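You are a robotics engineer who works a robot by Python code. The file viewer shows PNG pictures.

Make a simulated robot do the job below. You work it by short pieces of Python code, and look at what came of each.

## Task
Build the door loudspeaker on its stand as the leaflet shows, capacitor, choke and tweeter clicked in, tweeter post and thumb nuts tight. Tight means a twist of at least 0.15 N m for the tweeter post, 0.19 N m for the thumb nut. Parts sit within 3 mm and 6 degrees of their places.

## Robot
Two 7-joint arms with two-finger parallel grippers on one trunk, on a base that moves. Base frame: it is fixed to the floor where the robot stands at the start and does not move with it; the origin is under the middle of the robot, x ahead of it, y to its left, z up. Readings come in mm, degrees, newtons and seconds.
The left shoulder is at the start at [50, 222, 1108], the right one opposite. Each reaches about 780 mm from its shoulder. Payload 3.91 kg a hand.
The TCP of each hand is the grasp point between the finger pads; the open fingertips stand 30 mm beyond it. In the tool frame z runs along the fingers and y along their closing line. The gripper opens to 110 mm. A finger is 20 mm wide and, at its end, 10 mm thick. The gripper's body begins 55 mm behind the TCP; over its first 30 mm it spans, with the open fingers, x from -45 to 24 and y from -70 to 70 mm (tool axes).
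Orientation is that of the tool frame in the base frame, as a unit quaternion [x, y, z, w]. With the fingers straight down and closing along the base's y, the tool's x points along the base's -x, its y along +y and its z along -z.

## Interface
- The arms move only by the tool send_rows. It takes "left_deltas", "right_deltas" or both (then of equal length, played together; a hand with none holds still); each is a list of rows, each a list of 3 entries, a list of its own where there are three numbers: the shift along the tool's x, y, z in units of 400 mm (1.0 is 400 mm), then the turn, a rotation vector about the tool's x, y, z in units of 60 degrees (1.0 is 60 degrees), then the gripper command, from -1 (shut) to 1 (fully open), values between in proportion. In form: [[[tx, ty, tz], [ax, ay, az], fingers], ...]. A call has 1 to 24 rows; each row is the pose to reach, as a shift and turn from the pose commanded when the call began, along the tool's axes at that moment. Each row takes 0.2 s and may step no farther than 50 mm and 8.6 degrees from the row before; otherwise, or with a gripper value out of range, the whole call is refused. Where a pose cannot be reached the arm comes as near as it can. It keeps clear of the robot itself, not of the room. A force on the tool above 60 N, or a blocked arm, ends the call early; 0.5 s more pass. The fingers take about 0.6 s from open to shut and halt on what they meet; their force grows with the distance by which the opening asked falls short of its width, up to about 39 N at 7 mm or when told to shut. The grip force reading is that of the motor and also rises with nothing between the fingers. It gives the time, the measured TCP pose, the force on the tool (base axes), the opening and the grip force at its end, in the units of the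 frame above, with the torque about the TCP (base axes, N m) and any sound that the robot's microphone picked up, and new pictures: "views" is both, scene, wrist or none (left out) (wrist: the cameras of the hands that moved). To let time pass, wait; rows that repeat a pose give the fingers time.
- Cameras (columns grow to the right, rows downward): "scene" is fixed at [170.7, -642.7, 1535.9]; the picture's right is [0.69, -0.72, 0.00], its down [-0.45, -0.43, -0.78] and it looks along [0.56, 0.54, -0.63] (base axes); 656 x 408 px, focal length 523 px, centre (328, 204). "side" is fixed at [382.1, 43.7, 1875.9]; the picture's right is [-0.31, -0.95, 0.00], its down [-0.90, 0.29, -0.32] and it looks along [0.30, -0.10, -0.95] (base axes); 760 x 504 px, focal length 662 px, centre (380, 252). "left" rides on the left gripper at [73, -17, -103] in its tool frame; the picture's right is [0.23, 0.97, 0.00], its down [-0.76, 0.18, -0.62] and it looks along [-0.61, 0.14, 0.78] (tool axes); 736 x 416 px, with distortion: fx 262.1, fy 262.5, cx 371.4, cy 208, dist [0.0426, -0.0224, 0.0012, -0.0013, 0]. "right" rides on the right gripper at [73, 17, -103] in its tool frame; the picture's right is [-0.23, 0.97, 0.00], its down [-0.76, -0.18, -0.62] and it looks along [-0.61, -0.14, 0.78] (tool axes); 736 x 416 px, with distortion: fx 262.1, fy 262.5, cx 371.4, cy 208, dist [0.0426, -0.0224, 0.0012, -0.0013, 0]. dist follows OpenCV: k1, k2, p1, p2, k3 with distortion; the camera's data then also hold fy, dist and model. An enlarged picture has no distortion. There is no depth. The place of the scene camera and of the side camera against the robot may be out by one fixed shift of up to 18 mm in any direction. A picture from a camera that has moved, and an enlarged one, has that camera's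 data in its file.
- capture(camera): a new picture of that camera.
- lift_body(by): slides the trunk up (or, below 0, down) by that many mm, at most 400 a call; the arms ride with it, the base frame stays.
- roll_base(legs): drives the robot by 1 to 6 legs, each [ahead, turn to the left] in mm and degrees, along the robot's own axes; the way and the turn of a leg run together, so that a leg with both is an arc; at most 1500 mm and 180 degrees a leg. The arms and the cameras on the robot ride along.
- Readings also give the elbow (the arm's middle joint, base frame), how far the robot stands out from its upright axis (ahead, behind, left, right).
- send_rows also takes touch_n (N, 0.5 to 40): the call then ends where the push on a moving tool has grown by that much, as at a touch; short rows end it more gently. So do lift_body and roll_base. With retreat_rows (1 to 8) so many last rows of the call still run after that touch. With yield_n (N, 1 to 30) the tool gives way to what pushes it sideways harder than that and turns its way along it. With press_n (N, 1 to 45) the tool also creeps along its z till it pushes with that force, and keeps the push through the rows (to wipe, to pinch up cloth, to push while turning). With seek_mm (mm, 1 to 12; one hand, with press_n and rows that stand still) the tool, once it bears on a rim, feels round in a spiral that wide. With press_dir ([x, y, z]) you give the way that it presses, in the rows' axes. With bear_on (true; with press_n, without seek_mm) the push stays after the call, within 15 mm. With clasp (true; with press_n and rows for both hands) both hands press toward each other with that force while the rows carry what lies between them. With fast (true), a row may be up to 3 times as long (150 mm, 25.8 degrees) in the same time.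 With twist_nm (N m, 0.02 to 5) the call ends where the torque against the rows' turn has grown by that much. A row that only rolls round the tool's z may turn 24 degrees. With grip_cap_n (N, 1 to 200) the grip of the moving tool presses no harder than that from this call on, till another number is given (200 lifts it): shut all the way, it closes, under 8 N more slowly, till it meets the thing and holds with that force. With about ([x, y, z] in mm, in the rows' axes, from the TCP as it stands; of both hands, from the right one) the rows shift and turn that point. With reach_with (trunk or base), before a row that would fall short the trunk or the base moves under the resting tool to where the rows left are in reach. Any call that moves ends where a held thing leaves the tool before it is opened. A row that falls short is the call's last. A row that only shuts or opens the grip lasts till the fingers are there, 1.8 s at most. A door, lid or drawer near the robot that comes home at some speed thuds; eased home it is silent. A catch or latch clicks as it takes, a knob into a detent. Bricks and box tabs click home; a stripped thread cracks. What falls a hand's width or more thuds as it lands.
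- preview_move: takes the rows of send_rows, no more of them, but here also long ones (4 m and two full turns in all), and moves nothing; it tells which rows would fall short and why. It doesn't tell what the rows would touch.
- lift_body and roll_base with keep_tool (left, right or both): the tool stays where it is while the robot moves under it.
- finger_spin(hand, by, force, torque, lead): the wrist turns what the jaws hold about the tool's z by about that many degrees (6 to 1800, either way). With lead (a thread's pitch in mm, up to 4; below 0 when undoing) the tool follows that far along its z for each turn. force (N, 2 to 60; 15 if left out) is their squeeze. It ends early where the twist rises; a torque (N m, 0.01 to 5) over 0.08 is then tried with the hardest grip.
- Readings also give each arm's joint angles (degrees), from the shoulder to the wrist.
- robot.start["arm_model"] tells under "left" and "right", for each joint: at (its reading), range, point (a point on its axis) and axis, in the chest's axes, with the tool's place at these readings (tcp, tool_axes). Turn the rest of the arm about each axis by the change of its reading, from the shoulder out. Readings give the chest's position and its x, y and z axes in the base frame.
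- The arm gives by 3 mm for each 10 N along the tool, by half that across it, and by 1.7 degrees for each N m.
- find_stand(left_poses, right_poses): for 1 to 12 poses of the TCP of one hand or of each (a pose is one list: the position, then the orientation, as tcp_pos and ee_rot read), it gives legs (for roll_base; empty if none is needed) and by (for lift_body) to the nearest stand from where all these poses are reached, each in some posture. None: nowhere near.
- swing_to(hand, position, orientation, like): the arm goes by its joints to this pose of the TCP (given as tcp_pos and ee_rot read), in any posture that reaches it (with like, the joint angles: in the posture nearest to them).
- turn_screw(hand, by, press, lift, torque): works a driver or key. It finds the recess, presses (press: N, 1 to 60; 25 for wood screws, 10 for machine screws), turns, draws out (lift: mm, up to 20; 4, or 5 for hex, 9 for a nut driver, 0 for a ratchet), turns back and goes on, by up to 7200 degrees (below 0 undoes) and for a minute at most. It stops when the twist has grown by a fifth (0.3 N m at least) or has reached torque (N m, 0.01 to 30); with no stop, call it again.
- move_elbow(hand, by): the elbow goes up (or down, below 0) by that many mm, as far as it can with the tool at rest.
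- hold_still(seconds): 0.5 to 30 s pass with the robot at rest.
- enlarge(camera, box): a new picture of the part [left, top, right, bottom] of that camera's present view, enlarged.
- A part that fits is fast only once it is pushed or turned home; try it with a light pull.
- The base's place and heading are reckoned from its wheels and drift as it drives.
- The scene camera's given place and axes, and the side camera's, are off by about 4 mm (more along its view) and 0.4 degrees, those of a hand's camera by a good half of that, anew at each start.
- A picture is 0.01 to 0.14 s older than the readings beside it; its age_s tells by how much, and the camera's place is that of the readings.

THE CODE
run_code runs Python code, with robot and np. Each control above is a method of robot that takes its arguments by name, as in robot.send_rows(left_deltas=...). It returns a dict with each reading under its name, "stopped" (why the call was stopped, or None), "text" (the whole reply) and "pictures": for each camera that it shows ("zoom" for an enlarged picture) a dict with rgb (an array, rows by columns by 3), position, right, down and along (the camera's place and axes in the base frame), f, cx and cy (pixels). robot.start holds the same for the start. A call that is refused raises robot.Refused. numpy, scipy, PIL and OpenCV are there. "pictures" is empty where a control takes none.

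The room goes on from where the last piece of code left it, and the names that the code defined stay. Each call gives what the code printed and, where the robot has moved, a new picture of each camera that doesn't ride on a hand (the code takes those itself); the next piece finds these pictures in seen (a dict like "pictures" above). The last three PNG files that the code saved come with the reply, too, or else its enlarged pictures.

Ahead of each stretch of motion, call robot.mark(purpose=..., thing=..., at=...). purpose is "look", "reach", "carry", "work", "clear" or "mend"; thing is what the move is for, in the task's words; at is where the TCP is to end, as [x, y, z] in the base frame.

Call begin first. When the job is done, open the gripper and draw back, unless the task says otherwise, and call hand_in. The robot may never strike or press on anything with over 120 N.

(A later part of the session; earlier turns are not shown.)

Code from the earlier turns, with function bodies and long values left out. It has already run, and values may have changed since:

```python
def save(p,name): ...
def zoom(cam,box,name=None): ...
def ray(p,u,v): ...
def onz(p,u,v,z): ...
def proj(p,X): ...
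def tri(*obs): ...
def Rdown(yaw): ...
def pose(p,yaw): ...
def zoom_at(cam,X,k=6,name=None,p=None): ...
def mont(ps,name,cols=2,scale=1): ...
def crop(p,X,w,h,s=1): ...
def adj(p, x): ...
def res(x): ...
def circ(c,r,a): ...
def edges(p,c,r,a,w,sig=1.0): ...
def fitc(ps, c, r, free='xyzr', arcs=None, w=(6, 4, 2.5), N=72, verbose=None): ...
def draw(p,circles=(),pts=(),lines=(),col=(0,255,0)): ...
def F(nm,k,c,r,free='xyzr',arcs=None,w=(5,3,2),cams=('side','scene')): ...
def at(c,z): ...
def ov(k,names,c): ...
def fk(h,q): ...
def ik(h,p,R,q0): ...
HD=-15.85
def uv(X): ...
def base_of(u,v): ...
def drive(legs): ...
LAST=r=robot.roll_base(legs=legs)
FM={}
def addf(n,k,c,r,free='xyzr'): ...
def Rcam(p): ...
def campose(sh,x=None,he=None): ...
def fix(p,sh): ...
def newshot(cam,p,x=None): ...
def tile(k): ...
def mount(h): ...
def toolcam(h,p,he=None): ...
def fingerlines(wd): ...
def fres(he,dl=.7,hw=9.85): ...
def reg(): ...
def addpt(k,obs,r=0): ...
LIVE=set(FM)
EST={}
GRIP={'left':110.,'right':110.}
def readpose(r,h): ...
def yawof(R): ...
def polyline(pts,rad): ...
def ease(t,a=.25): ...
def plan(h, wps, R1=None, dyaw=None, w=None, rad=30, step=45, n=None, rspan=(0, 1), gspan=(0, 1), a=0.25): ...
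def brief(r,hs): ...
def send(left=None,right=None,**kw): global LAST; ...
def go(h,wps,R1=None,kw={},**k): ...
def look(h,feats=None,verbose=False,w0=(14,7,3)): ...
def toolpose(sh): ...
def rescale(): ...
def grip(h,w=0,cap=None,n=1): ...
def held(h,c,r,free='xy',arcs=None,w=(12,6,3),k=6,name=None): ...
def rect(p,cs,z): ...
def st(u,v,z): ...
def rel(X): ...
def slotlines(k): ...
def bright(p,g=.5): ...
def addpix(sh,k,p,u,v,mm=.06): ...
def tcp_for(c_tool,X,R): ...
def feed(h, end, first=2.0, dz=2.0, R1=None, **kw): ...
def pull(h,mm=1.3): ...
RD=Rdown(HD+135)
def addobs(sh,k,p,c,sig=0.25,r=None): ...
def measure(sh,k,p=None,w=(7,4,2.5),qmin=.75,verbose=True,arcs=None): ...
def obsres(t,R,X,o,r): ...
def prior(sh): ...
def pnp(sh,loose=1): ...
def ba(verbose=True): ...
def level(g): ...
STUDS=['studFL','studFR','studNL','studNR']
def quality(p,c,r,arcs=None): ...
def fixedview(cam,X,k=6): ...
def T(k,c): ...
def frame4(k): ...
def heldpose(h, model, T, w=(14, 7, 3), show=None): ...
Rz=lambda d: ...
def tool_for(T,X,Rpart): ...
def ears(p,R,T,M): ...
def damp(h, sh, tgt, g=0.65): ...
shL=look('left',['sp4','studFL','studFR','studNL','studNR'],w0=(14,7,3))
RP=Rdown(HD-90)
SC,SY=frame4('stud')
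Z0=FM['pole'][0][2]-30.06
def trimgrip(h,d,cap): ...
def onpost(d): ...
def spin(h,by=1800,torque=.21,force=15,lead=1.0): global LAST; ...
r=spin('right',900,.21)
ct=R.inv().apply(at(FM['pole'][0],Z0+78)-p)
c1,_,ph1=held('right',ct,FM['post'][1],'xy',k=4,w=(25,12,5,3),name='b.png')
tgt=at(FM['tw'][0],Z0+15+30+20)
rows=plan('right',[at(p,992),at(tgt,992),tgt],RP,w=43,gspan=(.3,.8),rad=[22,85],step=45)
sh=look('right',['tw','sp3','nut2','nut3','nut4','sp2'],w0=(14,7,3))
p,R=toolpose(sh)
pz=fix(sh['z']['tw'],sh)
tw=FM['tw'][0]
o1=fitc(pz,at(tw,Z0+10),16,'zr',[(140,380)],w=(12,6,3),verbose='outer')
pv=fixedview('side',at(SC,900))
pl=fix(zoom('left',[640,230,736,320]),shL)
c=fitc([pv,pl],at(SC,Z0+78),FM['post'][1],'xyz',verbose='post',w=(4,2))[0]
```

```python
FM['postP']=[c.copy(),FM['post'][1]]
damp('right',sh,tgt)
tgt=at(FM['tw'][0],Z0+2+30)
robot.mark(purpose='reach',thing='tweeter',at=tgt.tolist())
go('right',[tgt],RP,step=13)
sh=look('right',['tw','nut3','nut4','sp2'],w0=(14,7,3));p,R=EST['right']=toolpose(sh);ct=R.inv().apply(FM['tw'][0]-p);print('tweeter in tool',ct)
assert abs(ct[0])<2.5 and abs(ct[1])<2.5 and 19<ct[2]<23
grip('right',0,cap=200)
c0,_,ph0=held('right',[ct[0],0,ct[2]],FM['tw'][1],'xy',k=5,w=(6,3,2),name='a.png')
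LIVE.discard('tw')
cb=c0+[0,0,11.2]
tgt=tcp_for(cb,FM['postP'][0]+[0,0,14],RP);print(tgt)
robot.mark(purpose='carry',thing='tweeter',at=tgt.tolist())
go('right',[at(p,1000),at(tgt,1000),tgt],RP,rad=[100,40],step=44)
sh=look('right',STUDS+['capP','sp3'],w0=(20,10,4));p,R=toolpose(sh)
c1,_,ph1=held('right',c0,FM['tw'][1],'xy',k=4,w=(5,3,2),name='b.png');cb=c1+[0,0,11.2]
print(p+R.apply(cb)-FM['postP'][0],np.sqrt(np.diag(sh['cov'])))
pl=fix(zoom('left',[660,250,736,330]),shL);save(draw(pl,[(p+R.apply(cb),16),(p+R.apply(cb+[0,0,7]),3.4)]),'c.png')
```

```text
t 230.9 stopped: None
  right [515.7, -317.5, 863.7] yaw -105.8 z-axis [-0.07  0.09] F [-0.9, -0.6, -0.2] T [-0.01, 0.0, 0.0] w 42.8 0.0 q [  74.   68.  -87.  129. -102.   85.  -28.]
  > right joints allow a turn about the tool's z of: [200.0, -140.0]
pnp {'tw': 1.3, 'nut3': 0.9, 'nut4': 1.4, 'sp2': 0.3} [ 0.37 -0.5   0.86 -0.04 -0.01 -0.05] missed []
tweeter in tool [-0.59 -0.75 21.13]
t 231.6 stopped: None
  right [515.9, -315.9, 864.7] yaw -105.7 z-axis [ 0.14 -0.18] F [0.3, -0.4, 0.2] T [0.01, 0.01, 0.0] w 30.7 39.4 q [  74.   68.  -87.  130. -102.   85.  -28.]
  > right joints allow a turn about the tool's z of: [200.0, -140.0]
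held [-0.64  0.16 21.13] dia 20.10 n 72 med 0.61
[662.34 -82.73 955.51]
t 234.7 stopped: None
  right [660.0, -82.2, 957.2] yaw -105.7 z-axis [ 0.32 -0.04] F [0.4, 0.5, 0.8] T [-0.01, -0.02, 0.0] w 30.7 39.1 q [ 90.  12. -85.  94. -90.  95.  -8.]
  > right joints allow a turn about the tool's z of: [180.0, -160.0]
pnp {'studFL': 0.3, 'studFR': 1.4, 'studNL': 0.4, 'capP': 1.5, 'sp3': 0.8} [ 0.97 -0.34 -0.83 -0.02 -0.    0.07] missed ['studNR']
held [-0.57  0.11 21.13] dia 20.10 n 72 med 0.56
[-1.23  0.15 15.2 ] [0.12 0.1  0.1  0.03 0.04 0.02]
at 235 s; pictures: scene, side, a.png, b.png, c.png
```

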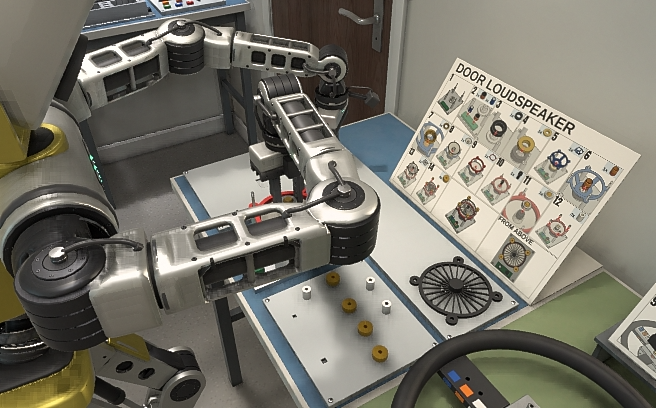

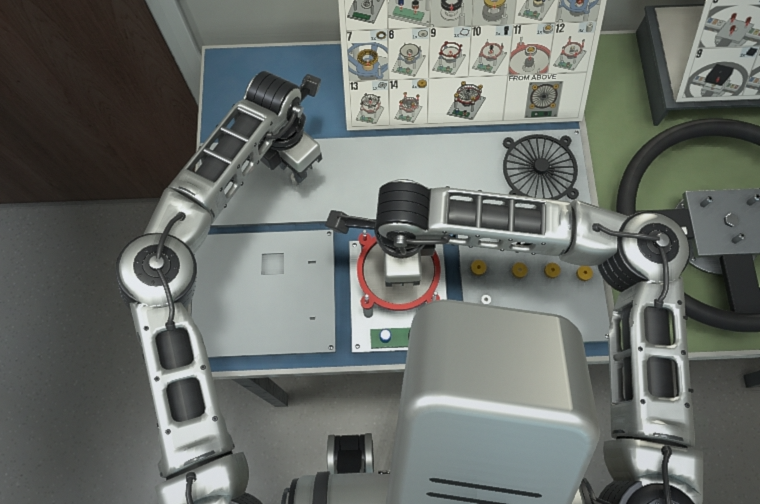

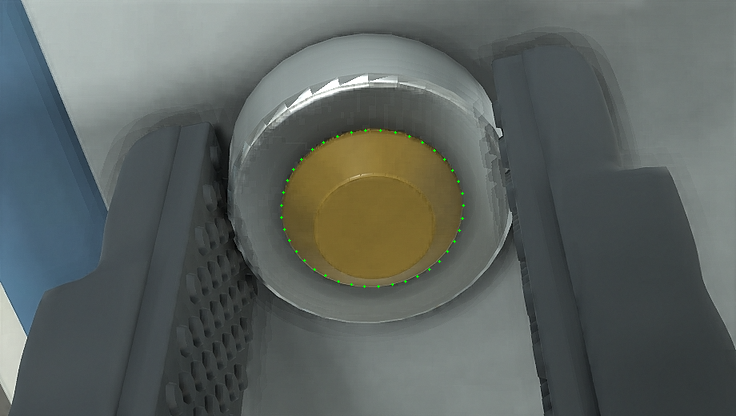

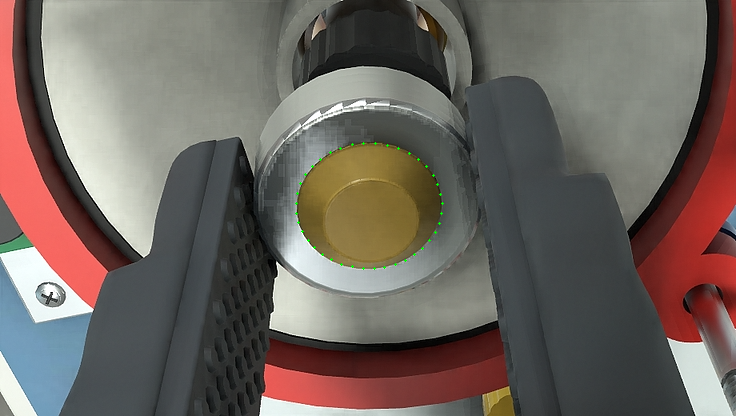

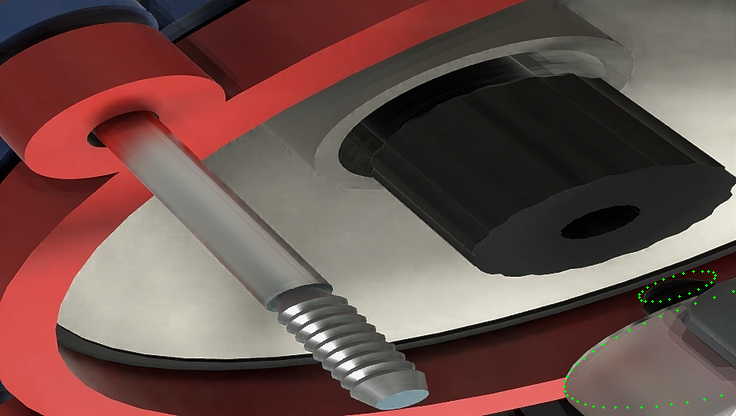

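```python
damp('right',sh,tgt,.85)
seat=tcp_for(cb,at(FM['postP'][0],Z0+78)-[0,.05,0],RP)
robot.mark(purpose='work',thing='tweeter',at=seat.tolist())
feed('right',seat-[0,0,2.5],first=2.5,dz=2,R1=RP,touch_n=8)
sh=look('right',STUDS+['sp3'],w0=(20,10,4));p,R=toolpose(sh)
c1,_,ph1=held('right',c0,FM['tw'][1],'xy',k=4,w=(5,3,2),name='b.png');cb=c1+[0,0,11.2]
print(p+R.apply(cb)-FM['postP'][0],np.sqrt(np.diag(sh['cov'])))
pl=fix(zoom('left',[660,250,736,330]),shL);save(draw(pl,[(p+R.apply(cb),16)]),'c.png')
```

```text
t 236.7 stopped: None
  right [662.7, -83.1, 942.3] yaw -105.9 z-axis [ 0.39 -0.14] F [-3.2, -0.7, 5.5] T [-0.11, -0.14, 0.01] w 30.7 38.6 q [ 88.  12. -86.  94. -92.  93.  -8.]
  > right joints allow a turn about the tool's z of: [180.0, -160.0]
  > heard: snap
held [-0.57  0.07 21.13] dia 20.10 n 72 med 0.55
Traceback (most recent call last):
  File "code89", line 8, in <module>
    print(p+R.apply(cb)-FM['postP'][0],np.sqrt(np.diag(sh['cov'])))
                                                       ~~^^^^^^^
KeyError: 'cov'
at 237 s; pictures: scene, side, b.png
```

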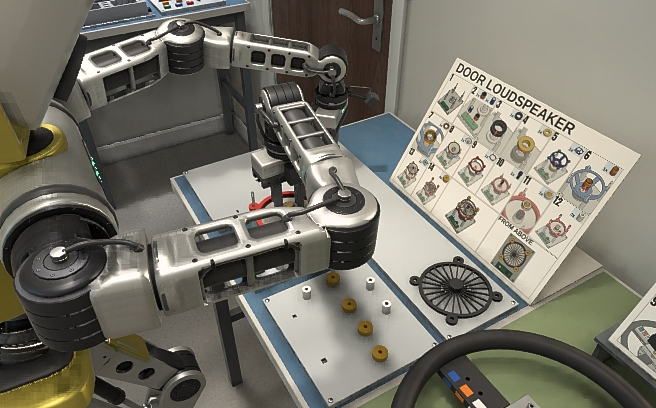

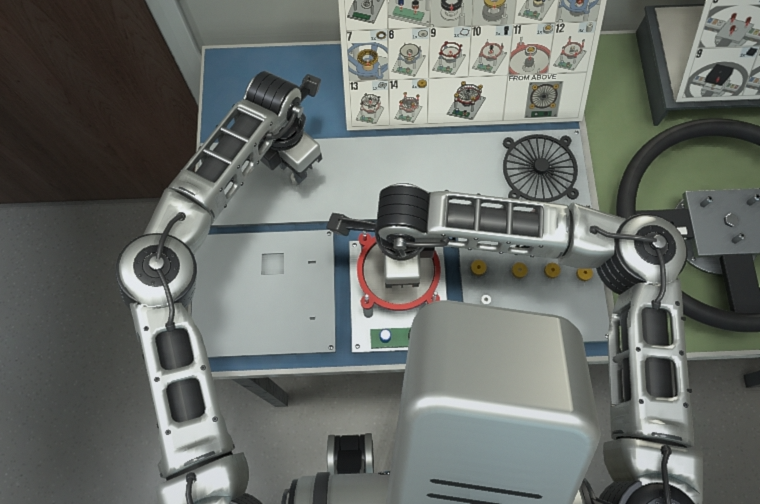

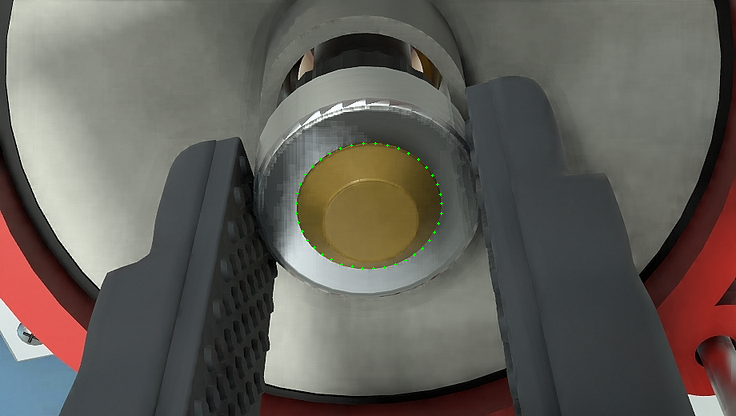

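```python
print(p+R.apply(cb)-FM['postP'][0])
pl0=fix(zoom('left',[660,250,736,330]),shL)
EST['right']=(p,R)
r=pull('right',3.5)
pl=fix(zoom('left',[660,250,736,330]),shL);mont([pl0,pl],'c.png')
```

```text
[ 0.02 -2.46  0.47]
t 237.4 stopped: None
  right [662.7, -83.1, 942.4] yaw -105.9 z-axis [ 0.39 -0.14] F [-0.4, 0.0, -2.9] T [-0.05, -0.2, 0.0] w 30.7 39.4 q [ 88.  12. -86.  94. -92.  93.  -8.]
  > right joints allow a turn about the tool's z of: [180.0, -160.0]
at 237 s; pictures: scene, side, c.png
```

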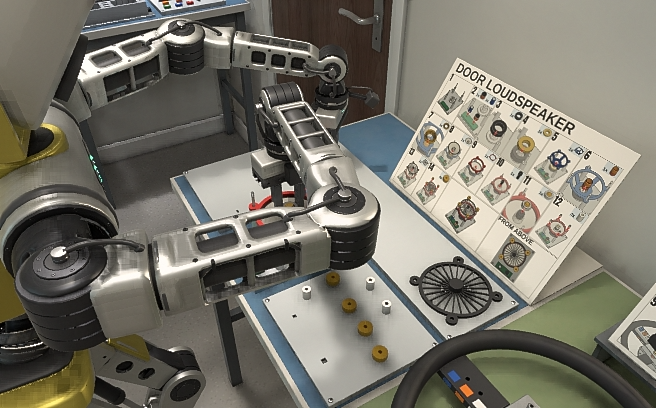

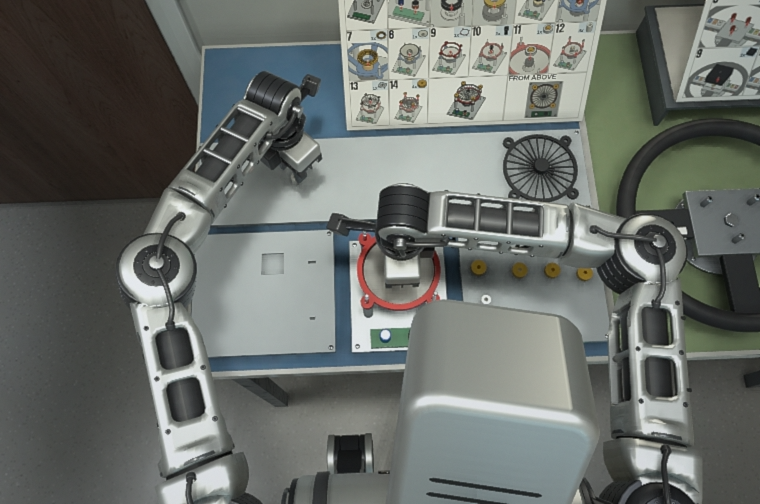

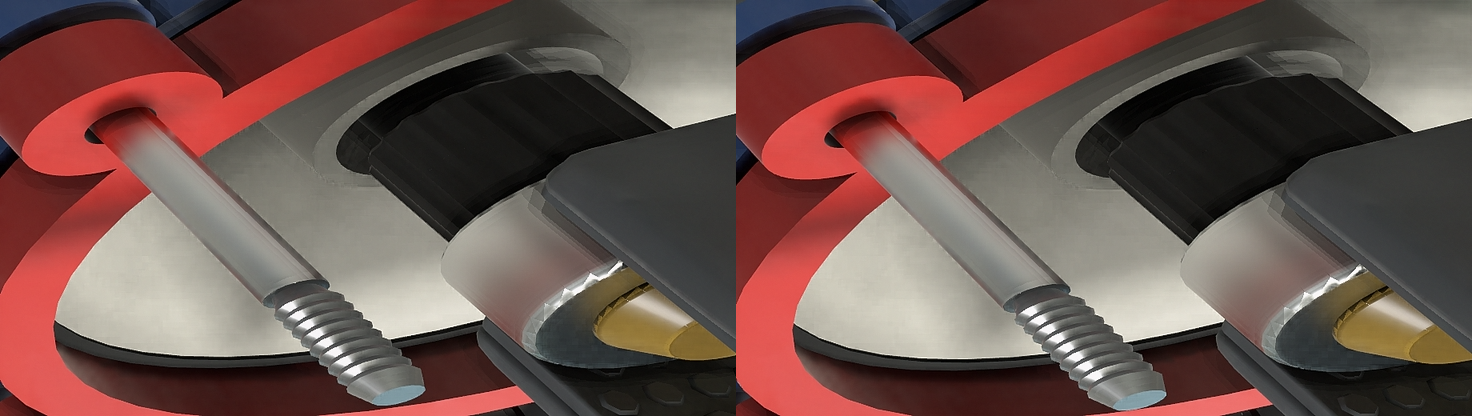

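```python
shL=look('left',['sp4','studFL','studNL'],w0=(10,5,3));EST['left']=toolpose(shL)
p=tcp_for(cb,FM['postP'][0],R)+[0,0,1];EST['right']=(p,R)
robot.mark(purpose='clear',thing='tweeter',at=at(p,988).tolist())
grip('right',41)
def both(wl,Rl,aL,wr,Rr_,aR,**kw):
    n=max(len(plan('left',wl,Rl,**aL)),len(plan('right',wr,Rr_,**aR)))
    rl,rr=plan('left',wl,Rl,n=n,**aL),plan('right',wr,Rr_,n=n,**aR)
    pv=robot.preview_move(left_deltas=rl,right_deltas=rr)['text'];assert 'short' not in pv,pv
    return send(left=rl,right=rr,**kw)
tgtR=at(FM['sp3'][0],Z0+20+30+18);tgtL=at(FM['sp4'][0],Z0+20+30-11)
robot.mark(purpose='reach',thing='spacer',at=tgtR.tolist())
both([tgtL],RD,dict(step=12),[at(p,990),at(tgtR,990),tgtR],RP,dict(w=26,gspan=(.3,.8),rad=[20,35],step=42))
shL=look('left',['sp4','studFL','studNL'],w0=(10,5,3));pL,RL=EST['left']=toolpose(shL);ctL=RL.inv().apply(FM['sp4'][0]-pL);print('sp4 in tool',ctL)
sh=look('right',['sp3','nut1','nut2','nut3','sp1','sp2'],w0=(14,7,3));p,R=toolpose(sh);print(p-tgtR)
save(sh['full'],'a.png')
pv=fixedview('side',at(SC,915));pv2=fixedview('scene',at(SC,915))
c=fitc([pv,pv2],at(SC,Z0+89.2),FM['tw'][1],'xyz',verbose='tweeter',w=(4,2))[0];print(c-at(SC,Z0));mont([draw(pv,[(c,10.05)]),draw(pv2,[(c,10.05)])],'c.png')
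```

```text
pnp {'sp4': 0.1, 'studFL': 0.3, 'studNL': 1.4} [-0.02  0.18  0.15  0.02 -0.02 -0.02] missed []
t 238.0 stopped: None
  right [662.9, -83.3, 942.9] yaw -106.1 z-axis [0.14 0.39] F [-0.2, 0.8, 0.1] T [-0.02, -0.01, -0.03] w 41.5 0.0 q [ 88.  12. -86.  94. -91.  93.  -8.]
  > right joints allow a turn about the tool's z of: [180.0, -160.0]
t 240.3 stopped: None
  left [888.7, 25.6, 869.2] yaw 119.3 z-axis [-0.06 -0.1 ] F [-0.6, 0.7, 0.4] T [-0.02, -0.01, -0.05] w 25.6 0.0 q [  91.   20. -108.   50.  -78.   77.  -16.]
  right [587.0, -205.5, 898.9] yaw -106.0 z-axis [0.05 0.32] F [-1.1, -0.2, 0.0] T [0.0, -0.01, -0.02] w 26.6 0.0 q [ 81.  40. -87. 119. -97.  91. -12.]
  > left joints allow a turn about the tool's z of: [150.0, -190.0]
  > right joints allow a turn about the tool's z of: [180.0, -160.0]
pnp {'sp4': 0.6} [-0.59  0.21 -0.89 -0.01  0.01  0.01] missed ['studFL', 'studNL']
sp4 in tool [-0.43  0.08 19.28]
pnp {'sp3': 0.4, 'nut1': 0.2, 'nut2': 0.2, 'sp1': 0.3} [ 0.95  0.71 -0.01  0.06 -0.01  0.11] missed ['nut3', 'sp2']
[ 0.16 -1.01 -0.12]
tweeter [662.2  -83.44 921.16] dia 20.10 n 115 med 0.26
[-0.13  0.06 89.79]
at 240 s; pictures: scene, side, a.png, c.png
```

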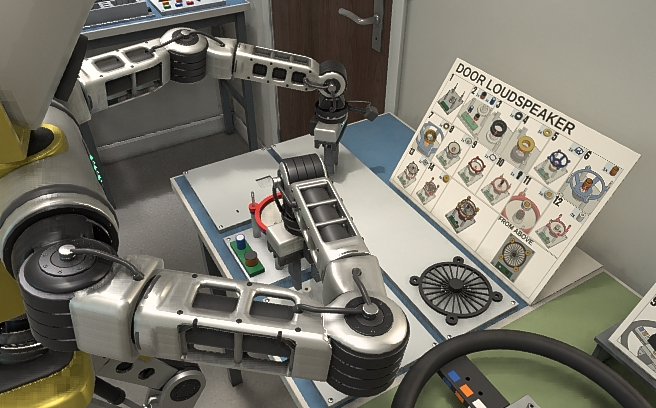

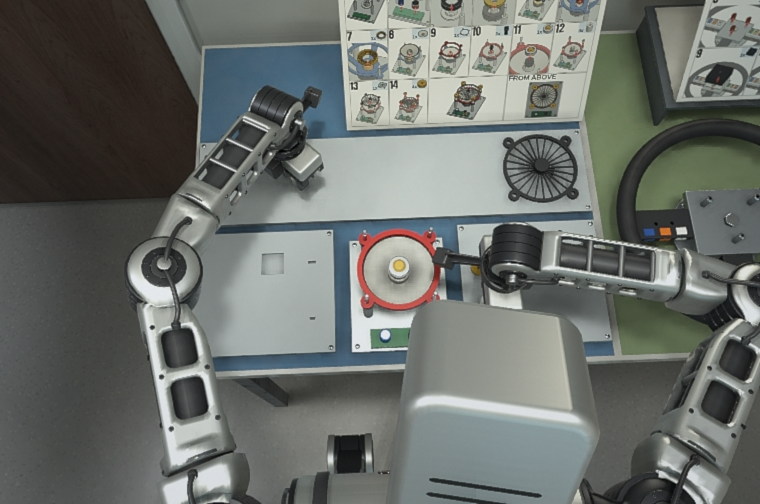

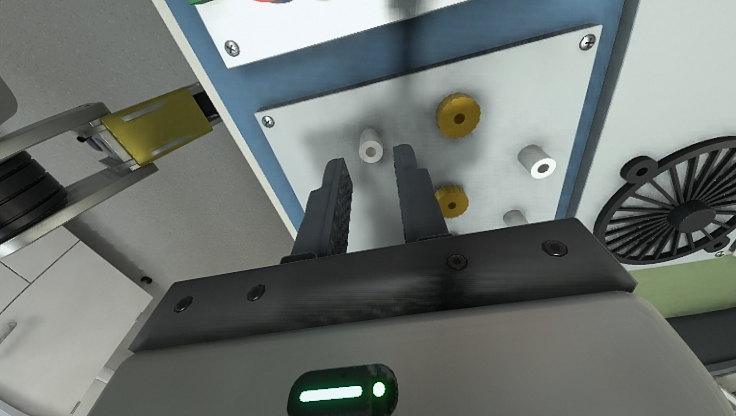

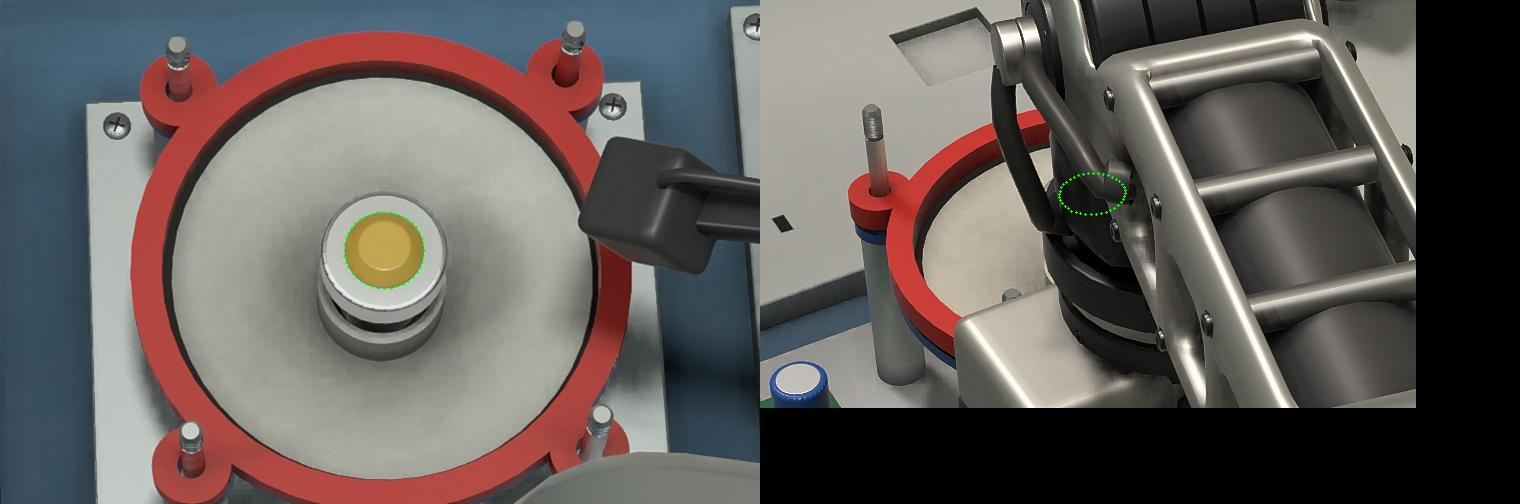

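```python
pv=fixedview('side',at(SC,915));c=fitc(pv,at(SC,Z0+89.2),FM['tw'][1],'xy',verbose='tweeter',w=(4,2))[0];FM['twP']=[c,FM['tw'][1]]
FM['ringP']=[fitc(pv,at(SC,Z0+76),55.85,'xy',verbose='ring',w=(4,2))[0],55.85]
grip('left',0,cap=20)
def heldcyl(h,c,r,name=None,free='xy'):
    c1,_,ph=held(h,c,r,free,k=6,w=(10,5,2.5),name=name);return c1
cL=heldcyl('left',[ctL[0],0,ctL[2]],3.37,'a.png');LIVE.discard('sp4')
damp('right',sh,tgtR)
tgtR=at(FM['sp3'][0],Z0+20+30-11)
tgtL=tcp_for(cL+[0,0,20],FM['studFL'][0]+[0,0,6],RD)
robot.mark(purpose='carry',thing='spacer',at=tgtL.tolist())
both([at(pL,1003),at(tgtL,1003),tgtL],RD,dict(rad=[80,16],step=38),[tgtR],RP,dict(step=12))
sh=look('right',['sp3','nut1','nut2','sp1'],w0=(14,7,3));p,R=EST['right']=toolpose(sh);ct=R.inv().apply(FM['sp3'][0]-p);print('sp3 in tool',ct)
shL=look('left',STUDS+['twP','capP','nut1'],w0=(20,10,4));pL,RL=toolpose(shL)
cL=heldcyl('left',cL,3.37);print(pL+RL.apply(cL+[0,0,20])-FM['studFL'][0],np.sqrt(np.diag(shL['cov'])));save(shL['full'],'b.png')
```

```text
tweeter [662.36 -83.51 920.57] dia 20.10 n 72 med 0.24
ring [662.42 -83.03 907.37] dia 111.70 n 71 med 0.32
t 241.2 stopped: None
  left [888.8, 25.7, 869.2] yaw 119.3 z-axis [-0.06 -0.1 ] F [0.1, 0.8, -0.3] T [0.02, 0.02, 0.01] w 13.2 17.3 q [  91.   20. -108.   50.  -78.   77.  -16.]
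  > left joints allow a turn about the tool's z of: [150.0, -190.0]
held [-0.34  0.13 19.28] dia 6.74 n 52 med 0.69
t 243.8 stopped: None
  left [723.9, -48.7, 985.2] yaw 118.9 z-axis [0.12 0.2 ] F [0.7, 0.1, -0.3] T [0.01, 0.02, -0.01] w 13.2 17.6 q [ 108.   23. -104.   92.  -74.   83.   20.]
  right [586.3, -205.5, 870.7] yaw -105.5 z-axis [-0.21  0.27] F [0.2, 0.1, 0.0] T [-0.01, 0.0, 0.02] w 26.6 0.0 q [  79.   40.  -90.  118. -100.   88.  -13.]
  > left joints allow a turn about the tool's z of: [190.0, -170.0]
  > right joints allow a turn about the tool's z of: [190.0, -160.0]
pnp {'sp3': 0.4, 'nut1': 0.2, 'sp1': 0.4} [-0.22 -0.24  0.39  0.01  0.06  0.08] missed ['nut2']
sp3 in tool [-0.06 -0.52 19.33]
pnp {'studFR': 0.7, 'studNR': 0.7, 'twP': 1.3} [-0.4  -0.21  0.01 -0.08  0.03  0.02] missed ['studFL', 'studNL', 'capP', 'nut1']
held [-0.42 -0.1  19.28] dia 6.74 n 68 med 0.88
[-0.37  0.11  5.58] [0.21 0.33 0.3  0.1  0.08 0.05]
at 244 s; pictures: scene, side, a.png, b.png
```

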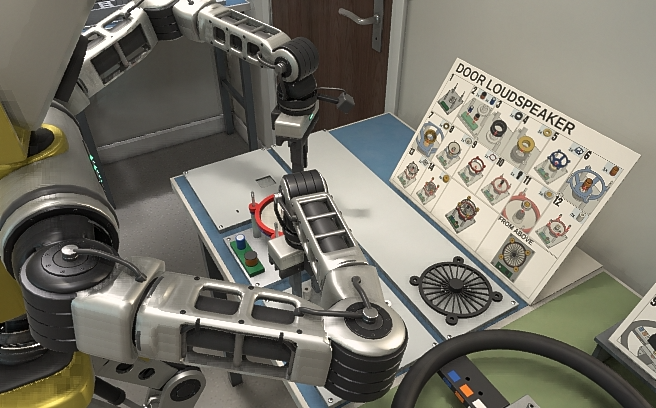

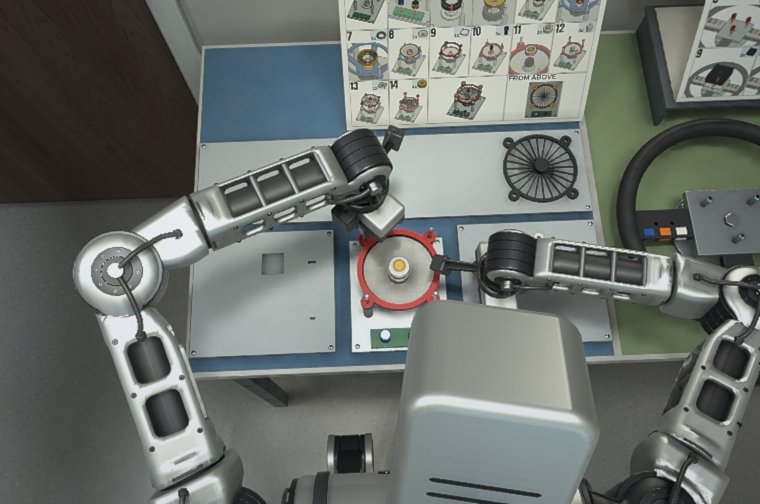

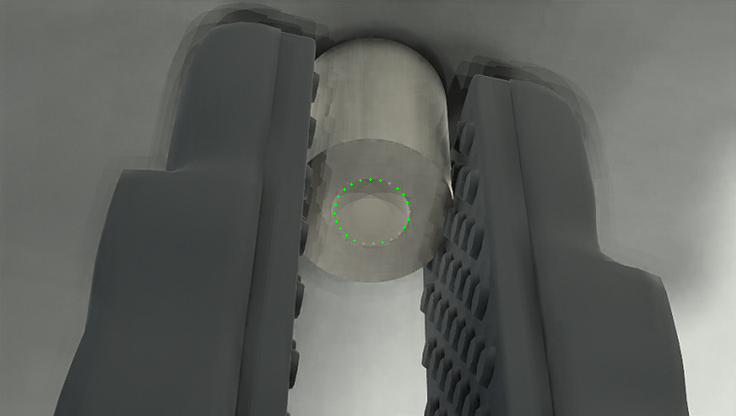

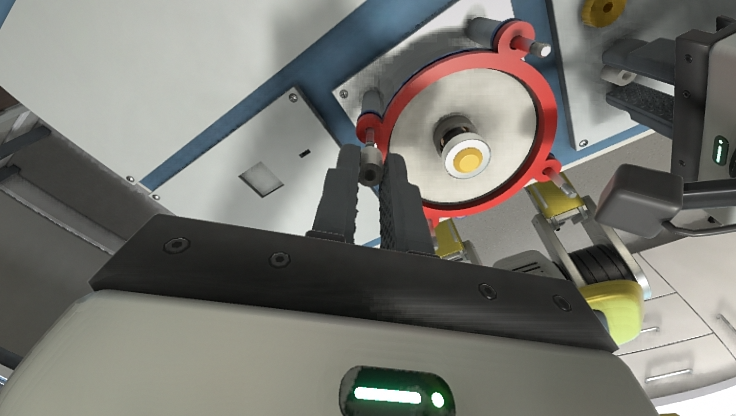

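```python
def heldsp(h,c,name=None):
    full=toolcam(h,robot.capture(camera=h)['pictures'][h]);p=toolcam(h,zoom_at(h,c,6,p=full))
    c1,_=fitc(p,c,7.49,'xy',[[(-55,55),(125,235)]],w=(10,5,2.5),verbose='outer');c2,r2=fitc(p,c1,3.42,'xyr',w=(4,2.5),verbose='hole')
    c3,_=fitc(p,c1+[0,0,20],7.49,'xy',[(-55,55)],w=(5,2.5),verbose='foot')
    if name:save(draw(p,[(c1,7.49),(c2,r2),(c3,7.49)]),name)
    return c1,c2,c3
c1,c2,c3=heldsp('left',cL,'a.png');cL=np.array([c1[0],(c1[1]+c2[1])/2,c1[2]])
print(pL+RL.apply(cL+[0,0,20])-FM['studFL'][0])
damp('left',shL,tgtL,.85)
seatL=tcp_for(cL+[0,0,20],at(FM['studFL'][0],Z0+76),RD)
robot.mark(purpose='carry',thing='spacer',at=seatL.tolist())
feed('left',seatL-[0,0,1.5],first=3,dz=4,R1=RD,touch_n=3.5)
shL=look('left',['studFR','studNR','twP'],w0=(20,10,4));pL,RL=toolpose(shL);print(pL+RL.apply(cL+[0,0,20])-at(FM['studFL'][0],Z0+76));save(shL['full'],'b.png')
```

```text
outer [-0.44  0.03 19.28] dia 14.98 n 42 med 0.25
hole [-0.45 -0.01 19.28] dia 7.00 n 66 med 0.19
foot [-0.44 -0.02 39.28] dia 14.98 n 22 med 0.07
[-0.47  0.07  5.58]
t 246.8 stopped: stopped in row 11 (left hand): the force on the tool changed by as much as was asked; the commanded pose now lies on the row's line, as far along as the tool got
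  left [724.8, -47.9, 946.0] yaw 119.3 z-axis [0.06 0.1 ] F [-0.2, 0.2, 0.4] T [0.02, 0.01, -0.01] w 13.2 17.3 q [ 104.   23. -106.   92.  -77.   79.   22.]
  > left joints allow a turn about the tool's z of: [190.0, -170.0]
  > stopped in row 11 (left hand): the force on the tool changed by as much as was asked; the commanded pose now lies on the row's line, as far along as the tool got
pnp {'studFR': 0.5, 'studNR': 0.9, 'twP': 2.1} [ 1.09  0.17 -0.1  -0.12  0.05  0.  ] missed []
[ 0.3   0.31 -0.58]
at 247 s; pictures: scene, side, a.png, b.png
```

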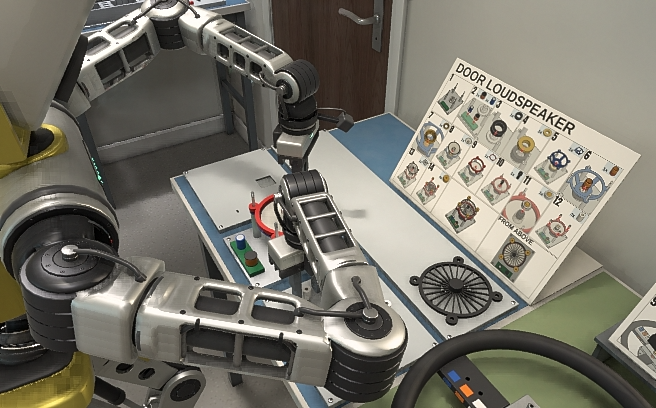

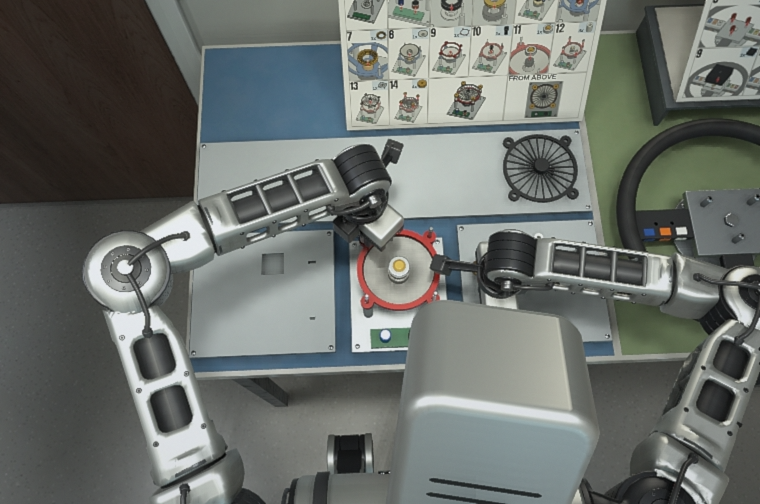

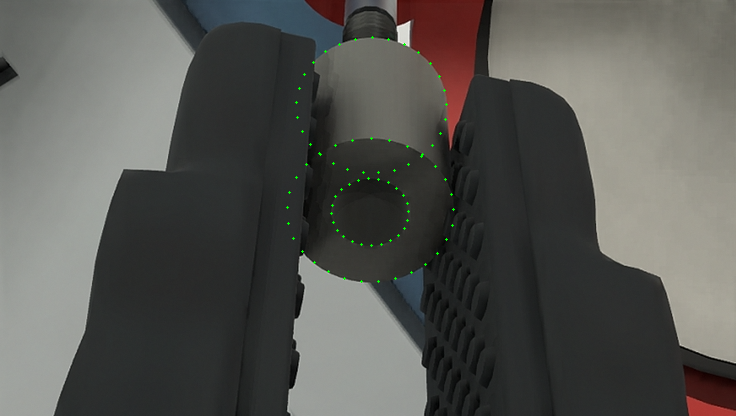

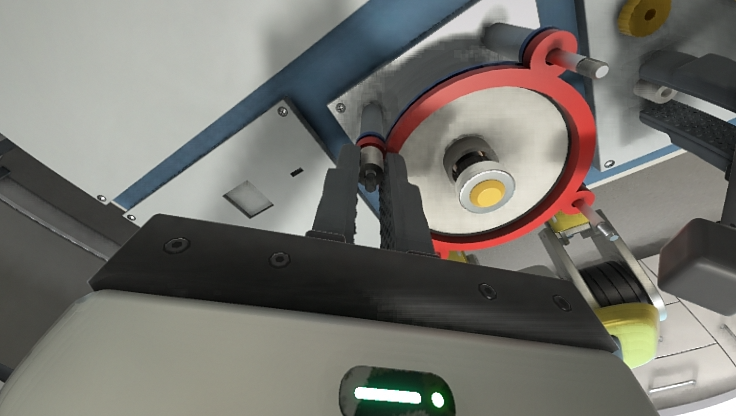

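```python
EST['left']=(pL,RL);parkL=st(140,250,1020)
robot.mark(purpose='clear',thing='spacer',at=parkL.tolist())
eL,eR=EST['left'],EST['right']
send(left=[[[0,0,0],[0,0,0],24/55-1]],right=[[[0,0,0],[0,0,0],-1]],grip_cap_n=20);EST['left'],EST['right']=eL,eR
c1,c2,c3=heldsp('right',[ct[0],0,ct[2]],'a.png');cR=np.array([c1[0],(c1[1]+c2[1])/2,c1[2]]);LIVE.discard('sp3')
FM['spFL']=[at(FM['studFL'][0],Z0+96),7.49]
tgtR=tcp_for(cR+[0,0,20],FM['studNL'][0]+[0,0,6],RP)
robot.mark(purpose='carry',thing='spacer',at=tgtR.tolist())
both([at(pL,1000),parkL],Rdown(HD+165),dict(rad=25,w=110,gspan=(.35,1),rspan=(.2,1)),[at(p,1003),at(tgtR,1003),tgtR],RP,dict(rad=[45,16],step=38))
sh=look('right',STUDS+['twP','capP','nut1'],w0=(20,10,4));p,R=toolpose(sh)
c1,c2,c3=heldsp('right',cR);print(p+R.apply(cR+[0,0,20])-FM['studNL'][0],np.sqrt(np.diag(sh['cov'])));save(sh['full'],'b.png')
shL=look('left',STUDS+['twP','nut1','sp1'],w0=(14,7,3));save(shL['full'],'c.png')
```

```text
t 247.9 stopped: None
  left [724.8, -48.0, 946.0] yaw 119.3 z-axis [0.06 0.1 ] F [-0.7, -0.5, 0.5] T [0.01, -0.02, 0.01] w 24.2 0.1 q [ 104.   23. -106.   92.  -77.   79.   22.]
  right [586.2, -205.5, 870.8] yaw -105.5 z-axis [-0.21  0.27] F [0.4, -0.7, 0.7] T [0.0, -0.02, 0.0] w 14.1 18.8 q [  79.   40.  -90.  118. -100.   88.  -13.]
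  > left joints allow a turn about the tool's z of: [190.0, -170.0]
  > right joints allow a turn about the tool's z of: [190.0, -160.0]
outer [ 0.07 -0.08 19.33] dia 14.98 n 41 med 0.25
hole [ 0.06 -0.08 19.33] dia 7.00 n 57 med 0.16
foot [-0.02 -0.03 39.33] dia 14.98 n 22 med 0.13
t 250.7 stopped: None
  left [866.1, 119.3, 1020.0] yaw 149.0 z-axis [-0.14 -0.08] F [0.5, -0.1, 0.3] T [0.02, -0.02, -0.02] w 109.9 0.0 q [ 110.   38. -108.   68.  -73.   91.   14.]
  right [628.2, -21.1, 985.1] yaw -106.1 z-axis [-0.25 -0.05] F [-0.4, -0.4, -0.2] T [0.02, 0.01, 0.03] w 14.0 19.5 q [ 94.   3. -84.  95. -85.  96.   2.]
  > left joints allow a turn about the tool's z of: [180.0, -160.0]
  > right joints allow a turn about the tool's z of: [170.0, -170.0]
pnp {'studFL': 0.5, 'twP': 1.0, 'capP': 0.3} [-0.34 -0.2  -0.13  0.02  0.03 -0.02] missed ['studFR', 'studNL', 'studNR', 'nut1']
outer [ 0.07 -0.08 19.33] dia 14.98 n 43 med 0.24
hole [ 0.07 -0.08 19.33] dia 6.96 n 72 med 0.20
foot [ 0.01  0.01 39.33] dia 14.98 n 22 med 0.13
[-0.17 -0.2   5.16] [0.39 0.32 0.22 0.09 0.09 0.07]
pnp {'twP': 0.1} [ 0.53 -0.02 -0.81  0.04 -0.08  0.02] missed ['studFL', 'studFR', 'studNL', 'studNR', 'nut1', 'sp1']
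at 251 s; pictures: scene, side, a.png, b.png, c.png
```

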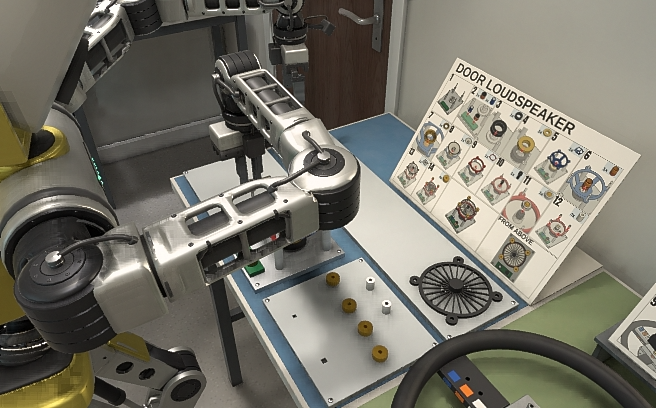

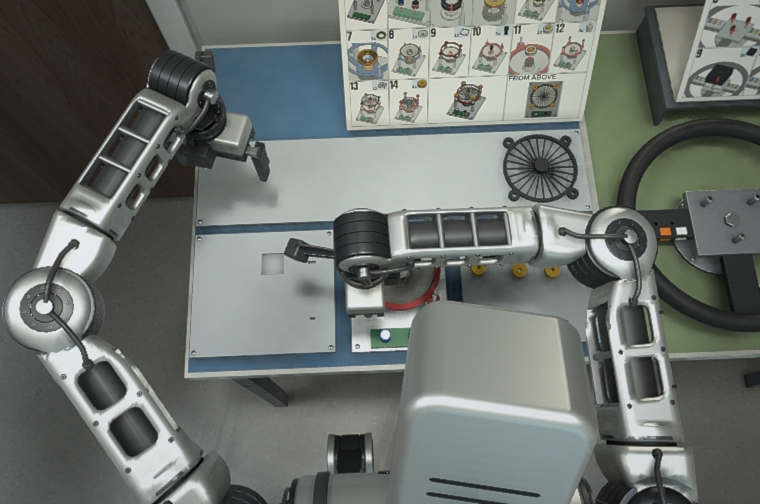

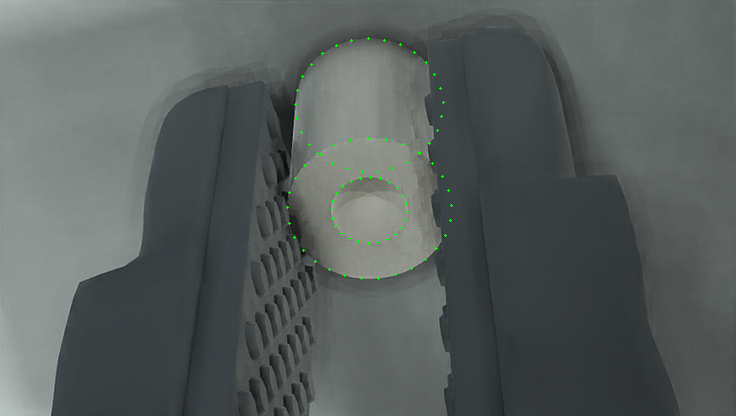

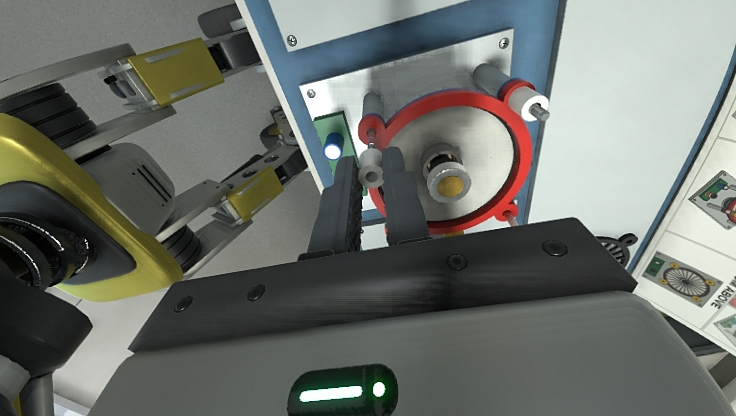

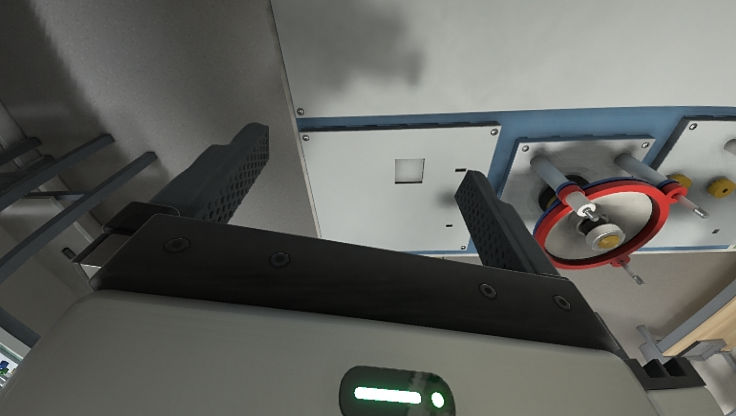

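```python
def setsp(j,sh,tgt,cR,feats):
    damp('right',sh,tgt,.85)
    seat=tcp_for(cR+[0,0,20],at(FM['stud'+j][0],Z0+76),RP)
    robot.mark(purpose='carry',thing='spacer',at=seat.tolist())
    feed('right',seat-[0,0,1.5],first=3,dz=4,R1=RP,touch_n=3.5)
    sh=look('right',feats,w0=(20,10,4));p,R=EST['right']=toolpose(sh);d=p+R.apply(cR+[0,0,20])-at(FM['stud'+j][0],Z0+76);print('spacer',j,'off seat',d);save(sh['full'],'b.png')
    return sh,d
sh,d=setsp('NL',sh,tgtR,cR,['studFL','studNL','twP','capP'])
```

```text
t 253.3 stopped: None
  right [627.8, -21.6, 946.5] yaw -105.6 z-axis [0.41 0.03] F [0.6, -0.5, 1.2] T [0.01, -0.02, 0.03] w 14.0 18.9 q [ 91.   4. -87.  96. -89.  92.   2.]
  > right joints allow a turn about the tool's z of: [170.0, -170.0]
pnp {'studFL': 0.6, 'studNL': 0.5, 'twP': 1.8, 'capP': 0.6} [-0.31 -1.14  0.12  0.01 -0.05  0.1 ] missed []
spacer NL off seat [ 0.2   0.07 -0.09]
at 253 s; pictures: scene, side, b.png
```

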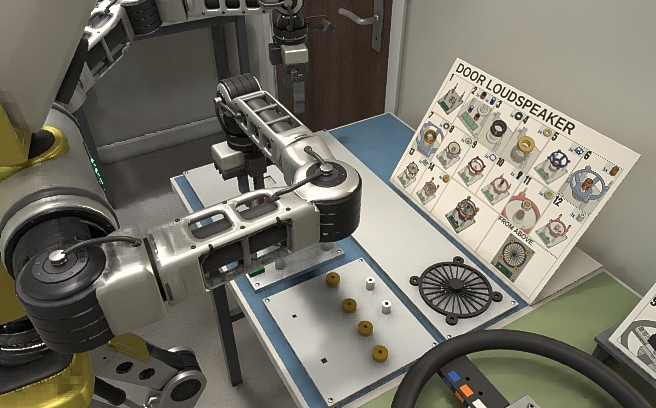

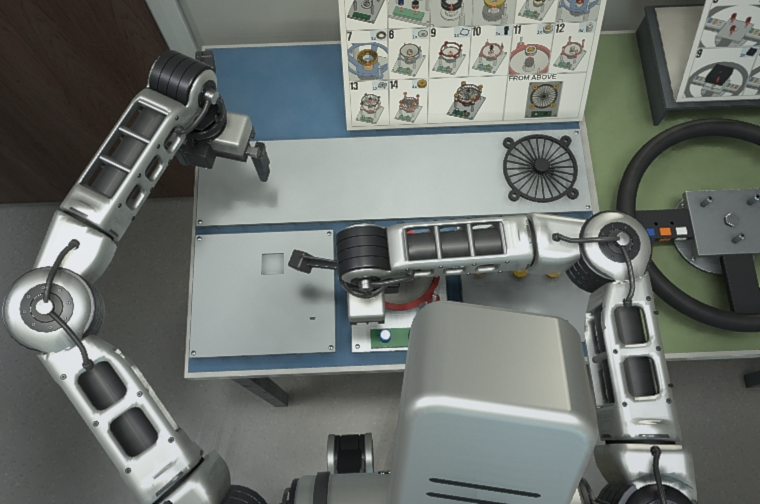

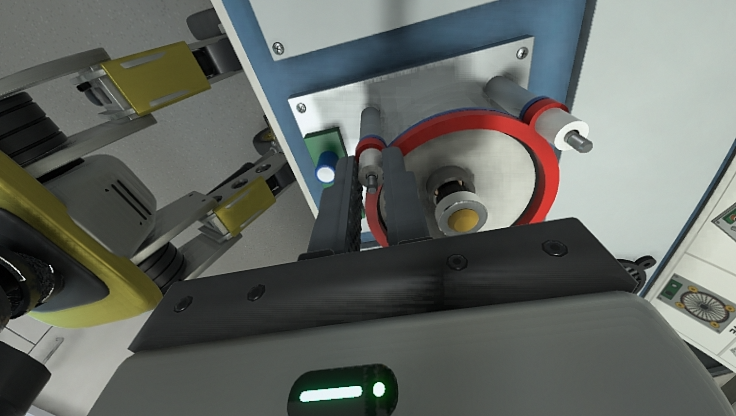

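```python
def fetchsp(k,j,feats,feats2):
    p,R=EST['right']
    robot.mark(purpose='clear',thing='spacer',at=at(p,988).tolist())
    grip('right',25)
    tgt=at(FM[k][0],Z0+20+30-11)
    robot.mark(purpose='reach',thing='spacer',at=tgt.tolist())
    go('right',[at(p,995),at(tgt,995),tgt],RP,w=27,rad=[22,65],step=42)
    sh=look('right',[k]+feats,w0=(14,7,3));p,R=EST['right']=toolpose(sh);ct=R.inv().apply(FM[k][0]-p);print(k,'in tool',ct)
    assert abs(ct[0])<3 and abs(ct[1])<3 and 16.5<ct[2]<22
    grip('right',0,cap=20)
    c1,c2,c3=heldsp('right',[ct[0],0,ct[2]],'a.png');cR=np.array([c1[0],(c1[1]+c2[1])/2,c1[2]]);LIVE.discard(k)
    tgt=tcp_for(cR+[0,0,20],FM['stud'+j][0]+[0,0,6],RP)
    robot.mark(purpose='carry',thing='spacer',at=tgt.tolist())
    go('right',[at(p,1003),at(tgt,1003),tgt],RP,rad=[70,16],step=38)
    sh=look('right',feats2,w0=(20,10,4));p,R=toolpose(sh)
    c1,c2,c3=heldsp('right',cR);cR=np.array([c1[0],(c1[1]+c2[1])/2,c1[2]]);print('over stud',p+R.apply(cR+[0,0,20])-FM['stud'+j][0],np.sqrt(np.diag(sh['cov'])));save(sh['full'],'b.png')
    return sh,tgt,cR
sh,tgt,cR=fetchsp('sp1','NR',['nut2','nut3','gNL','gFL'],['studFR','twP','nut1','nut2','sp2','capP'])
```

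```text
t 254.0 stopped: None
  right [627.4, -21.5, 946.0] yaw -105.5 z-axis [0.18 0.14] F [0.8, -0.8, 0.5] T [-0.01, -0.01, 0.0] w 25.1 0.1 q [ 91.   4. -87.  96. -89.  92.   2.]
  > right joints allow a turn about the tool's z of: [170.0, -170.0]
t 257.0 stopped: None
  right [677.5, -270.2, 871.1] yaw -105.8 z-axis [-0.07  0.09] F [0.3, 0.0, 0.4] T [0.01, 0.0, -0.04] w 26.0 0.2 q [ 81.  37. -88.  93. -97.  87. -34.]
  > right joints allow a turn about the tool's z of: [210.0, -130.0]
pnp {'sp1': 0.3, 'nut2': 0.3, 'gNL': 0.8, 'gFL': 3.7} [ 0.16 -0.16 -1.15 -0.01 -0.08 -0.01] missed ['nut3']
sp1 in tool [ 0.67  0.15 18.92]
t 258.2 stopped: None
  right [677.7, -269.9, 871.0] yaw -105.8 z-axis [-0.37 -0.28] F [0.4, 0.1, 1.1] T [0.02, -0.02, 0.03] w 14.1 18.7 q [ 81.  37. -88.  93. -97.  87. -34.]
  > right joints allow a turn about the tool's z of: [210.0, -130.0]
outer [ 0.56 -0.12 18.92] dia 14.98 n 41 med 0.21
hole [ 0.56 -0.08 18.92] dia 6.96 n 52 med 0.27
foot [ 0.57 -0.06 38.92] dia 14.98 n 22 med 0.12
t 260.8 stopped: None
  right [601.3, -116.8, 983.0] yaw -105.8 z-axis [-0.34 -0.12] F [0.1, 0.0, 1.5] T [-0.01, 0.0, 0.02] w 14.1 18.9 q [ 93.  22. -82. 111. -84.  98.  -1.]
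  > right joints allow a turn about the tool's z of: [170.0, -170.0]
pnp {'studFR': 0.3, 'twP': 1.1, 'nut1': 0.6, 'nut2': 0.8, 'capP': 0.5} [ 0.05  1.1   0.61 -0.07  0.01  0.03] missed ['sp2']
outer [ 0.58 -0.11 18.92] dia 14.98 n 44 med 0.21
hole [ 0.58 -0.12 18.92] dia 6.95 n 72 med 0.21
foot [ 0.65 -0.03 38.92] dia 14.98 n 22 med 0.12
over stud [0.12 0.83 4.96] [0.18 0.13 0.12 0.03 0.05 0.02]
at 261 s; pictures: scene, side, a.png, b.png
```

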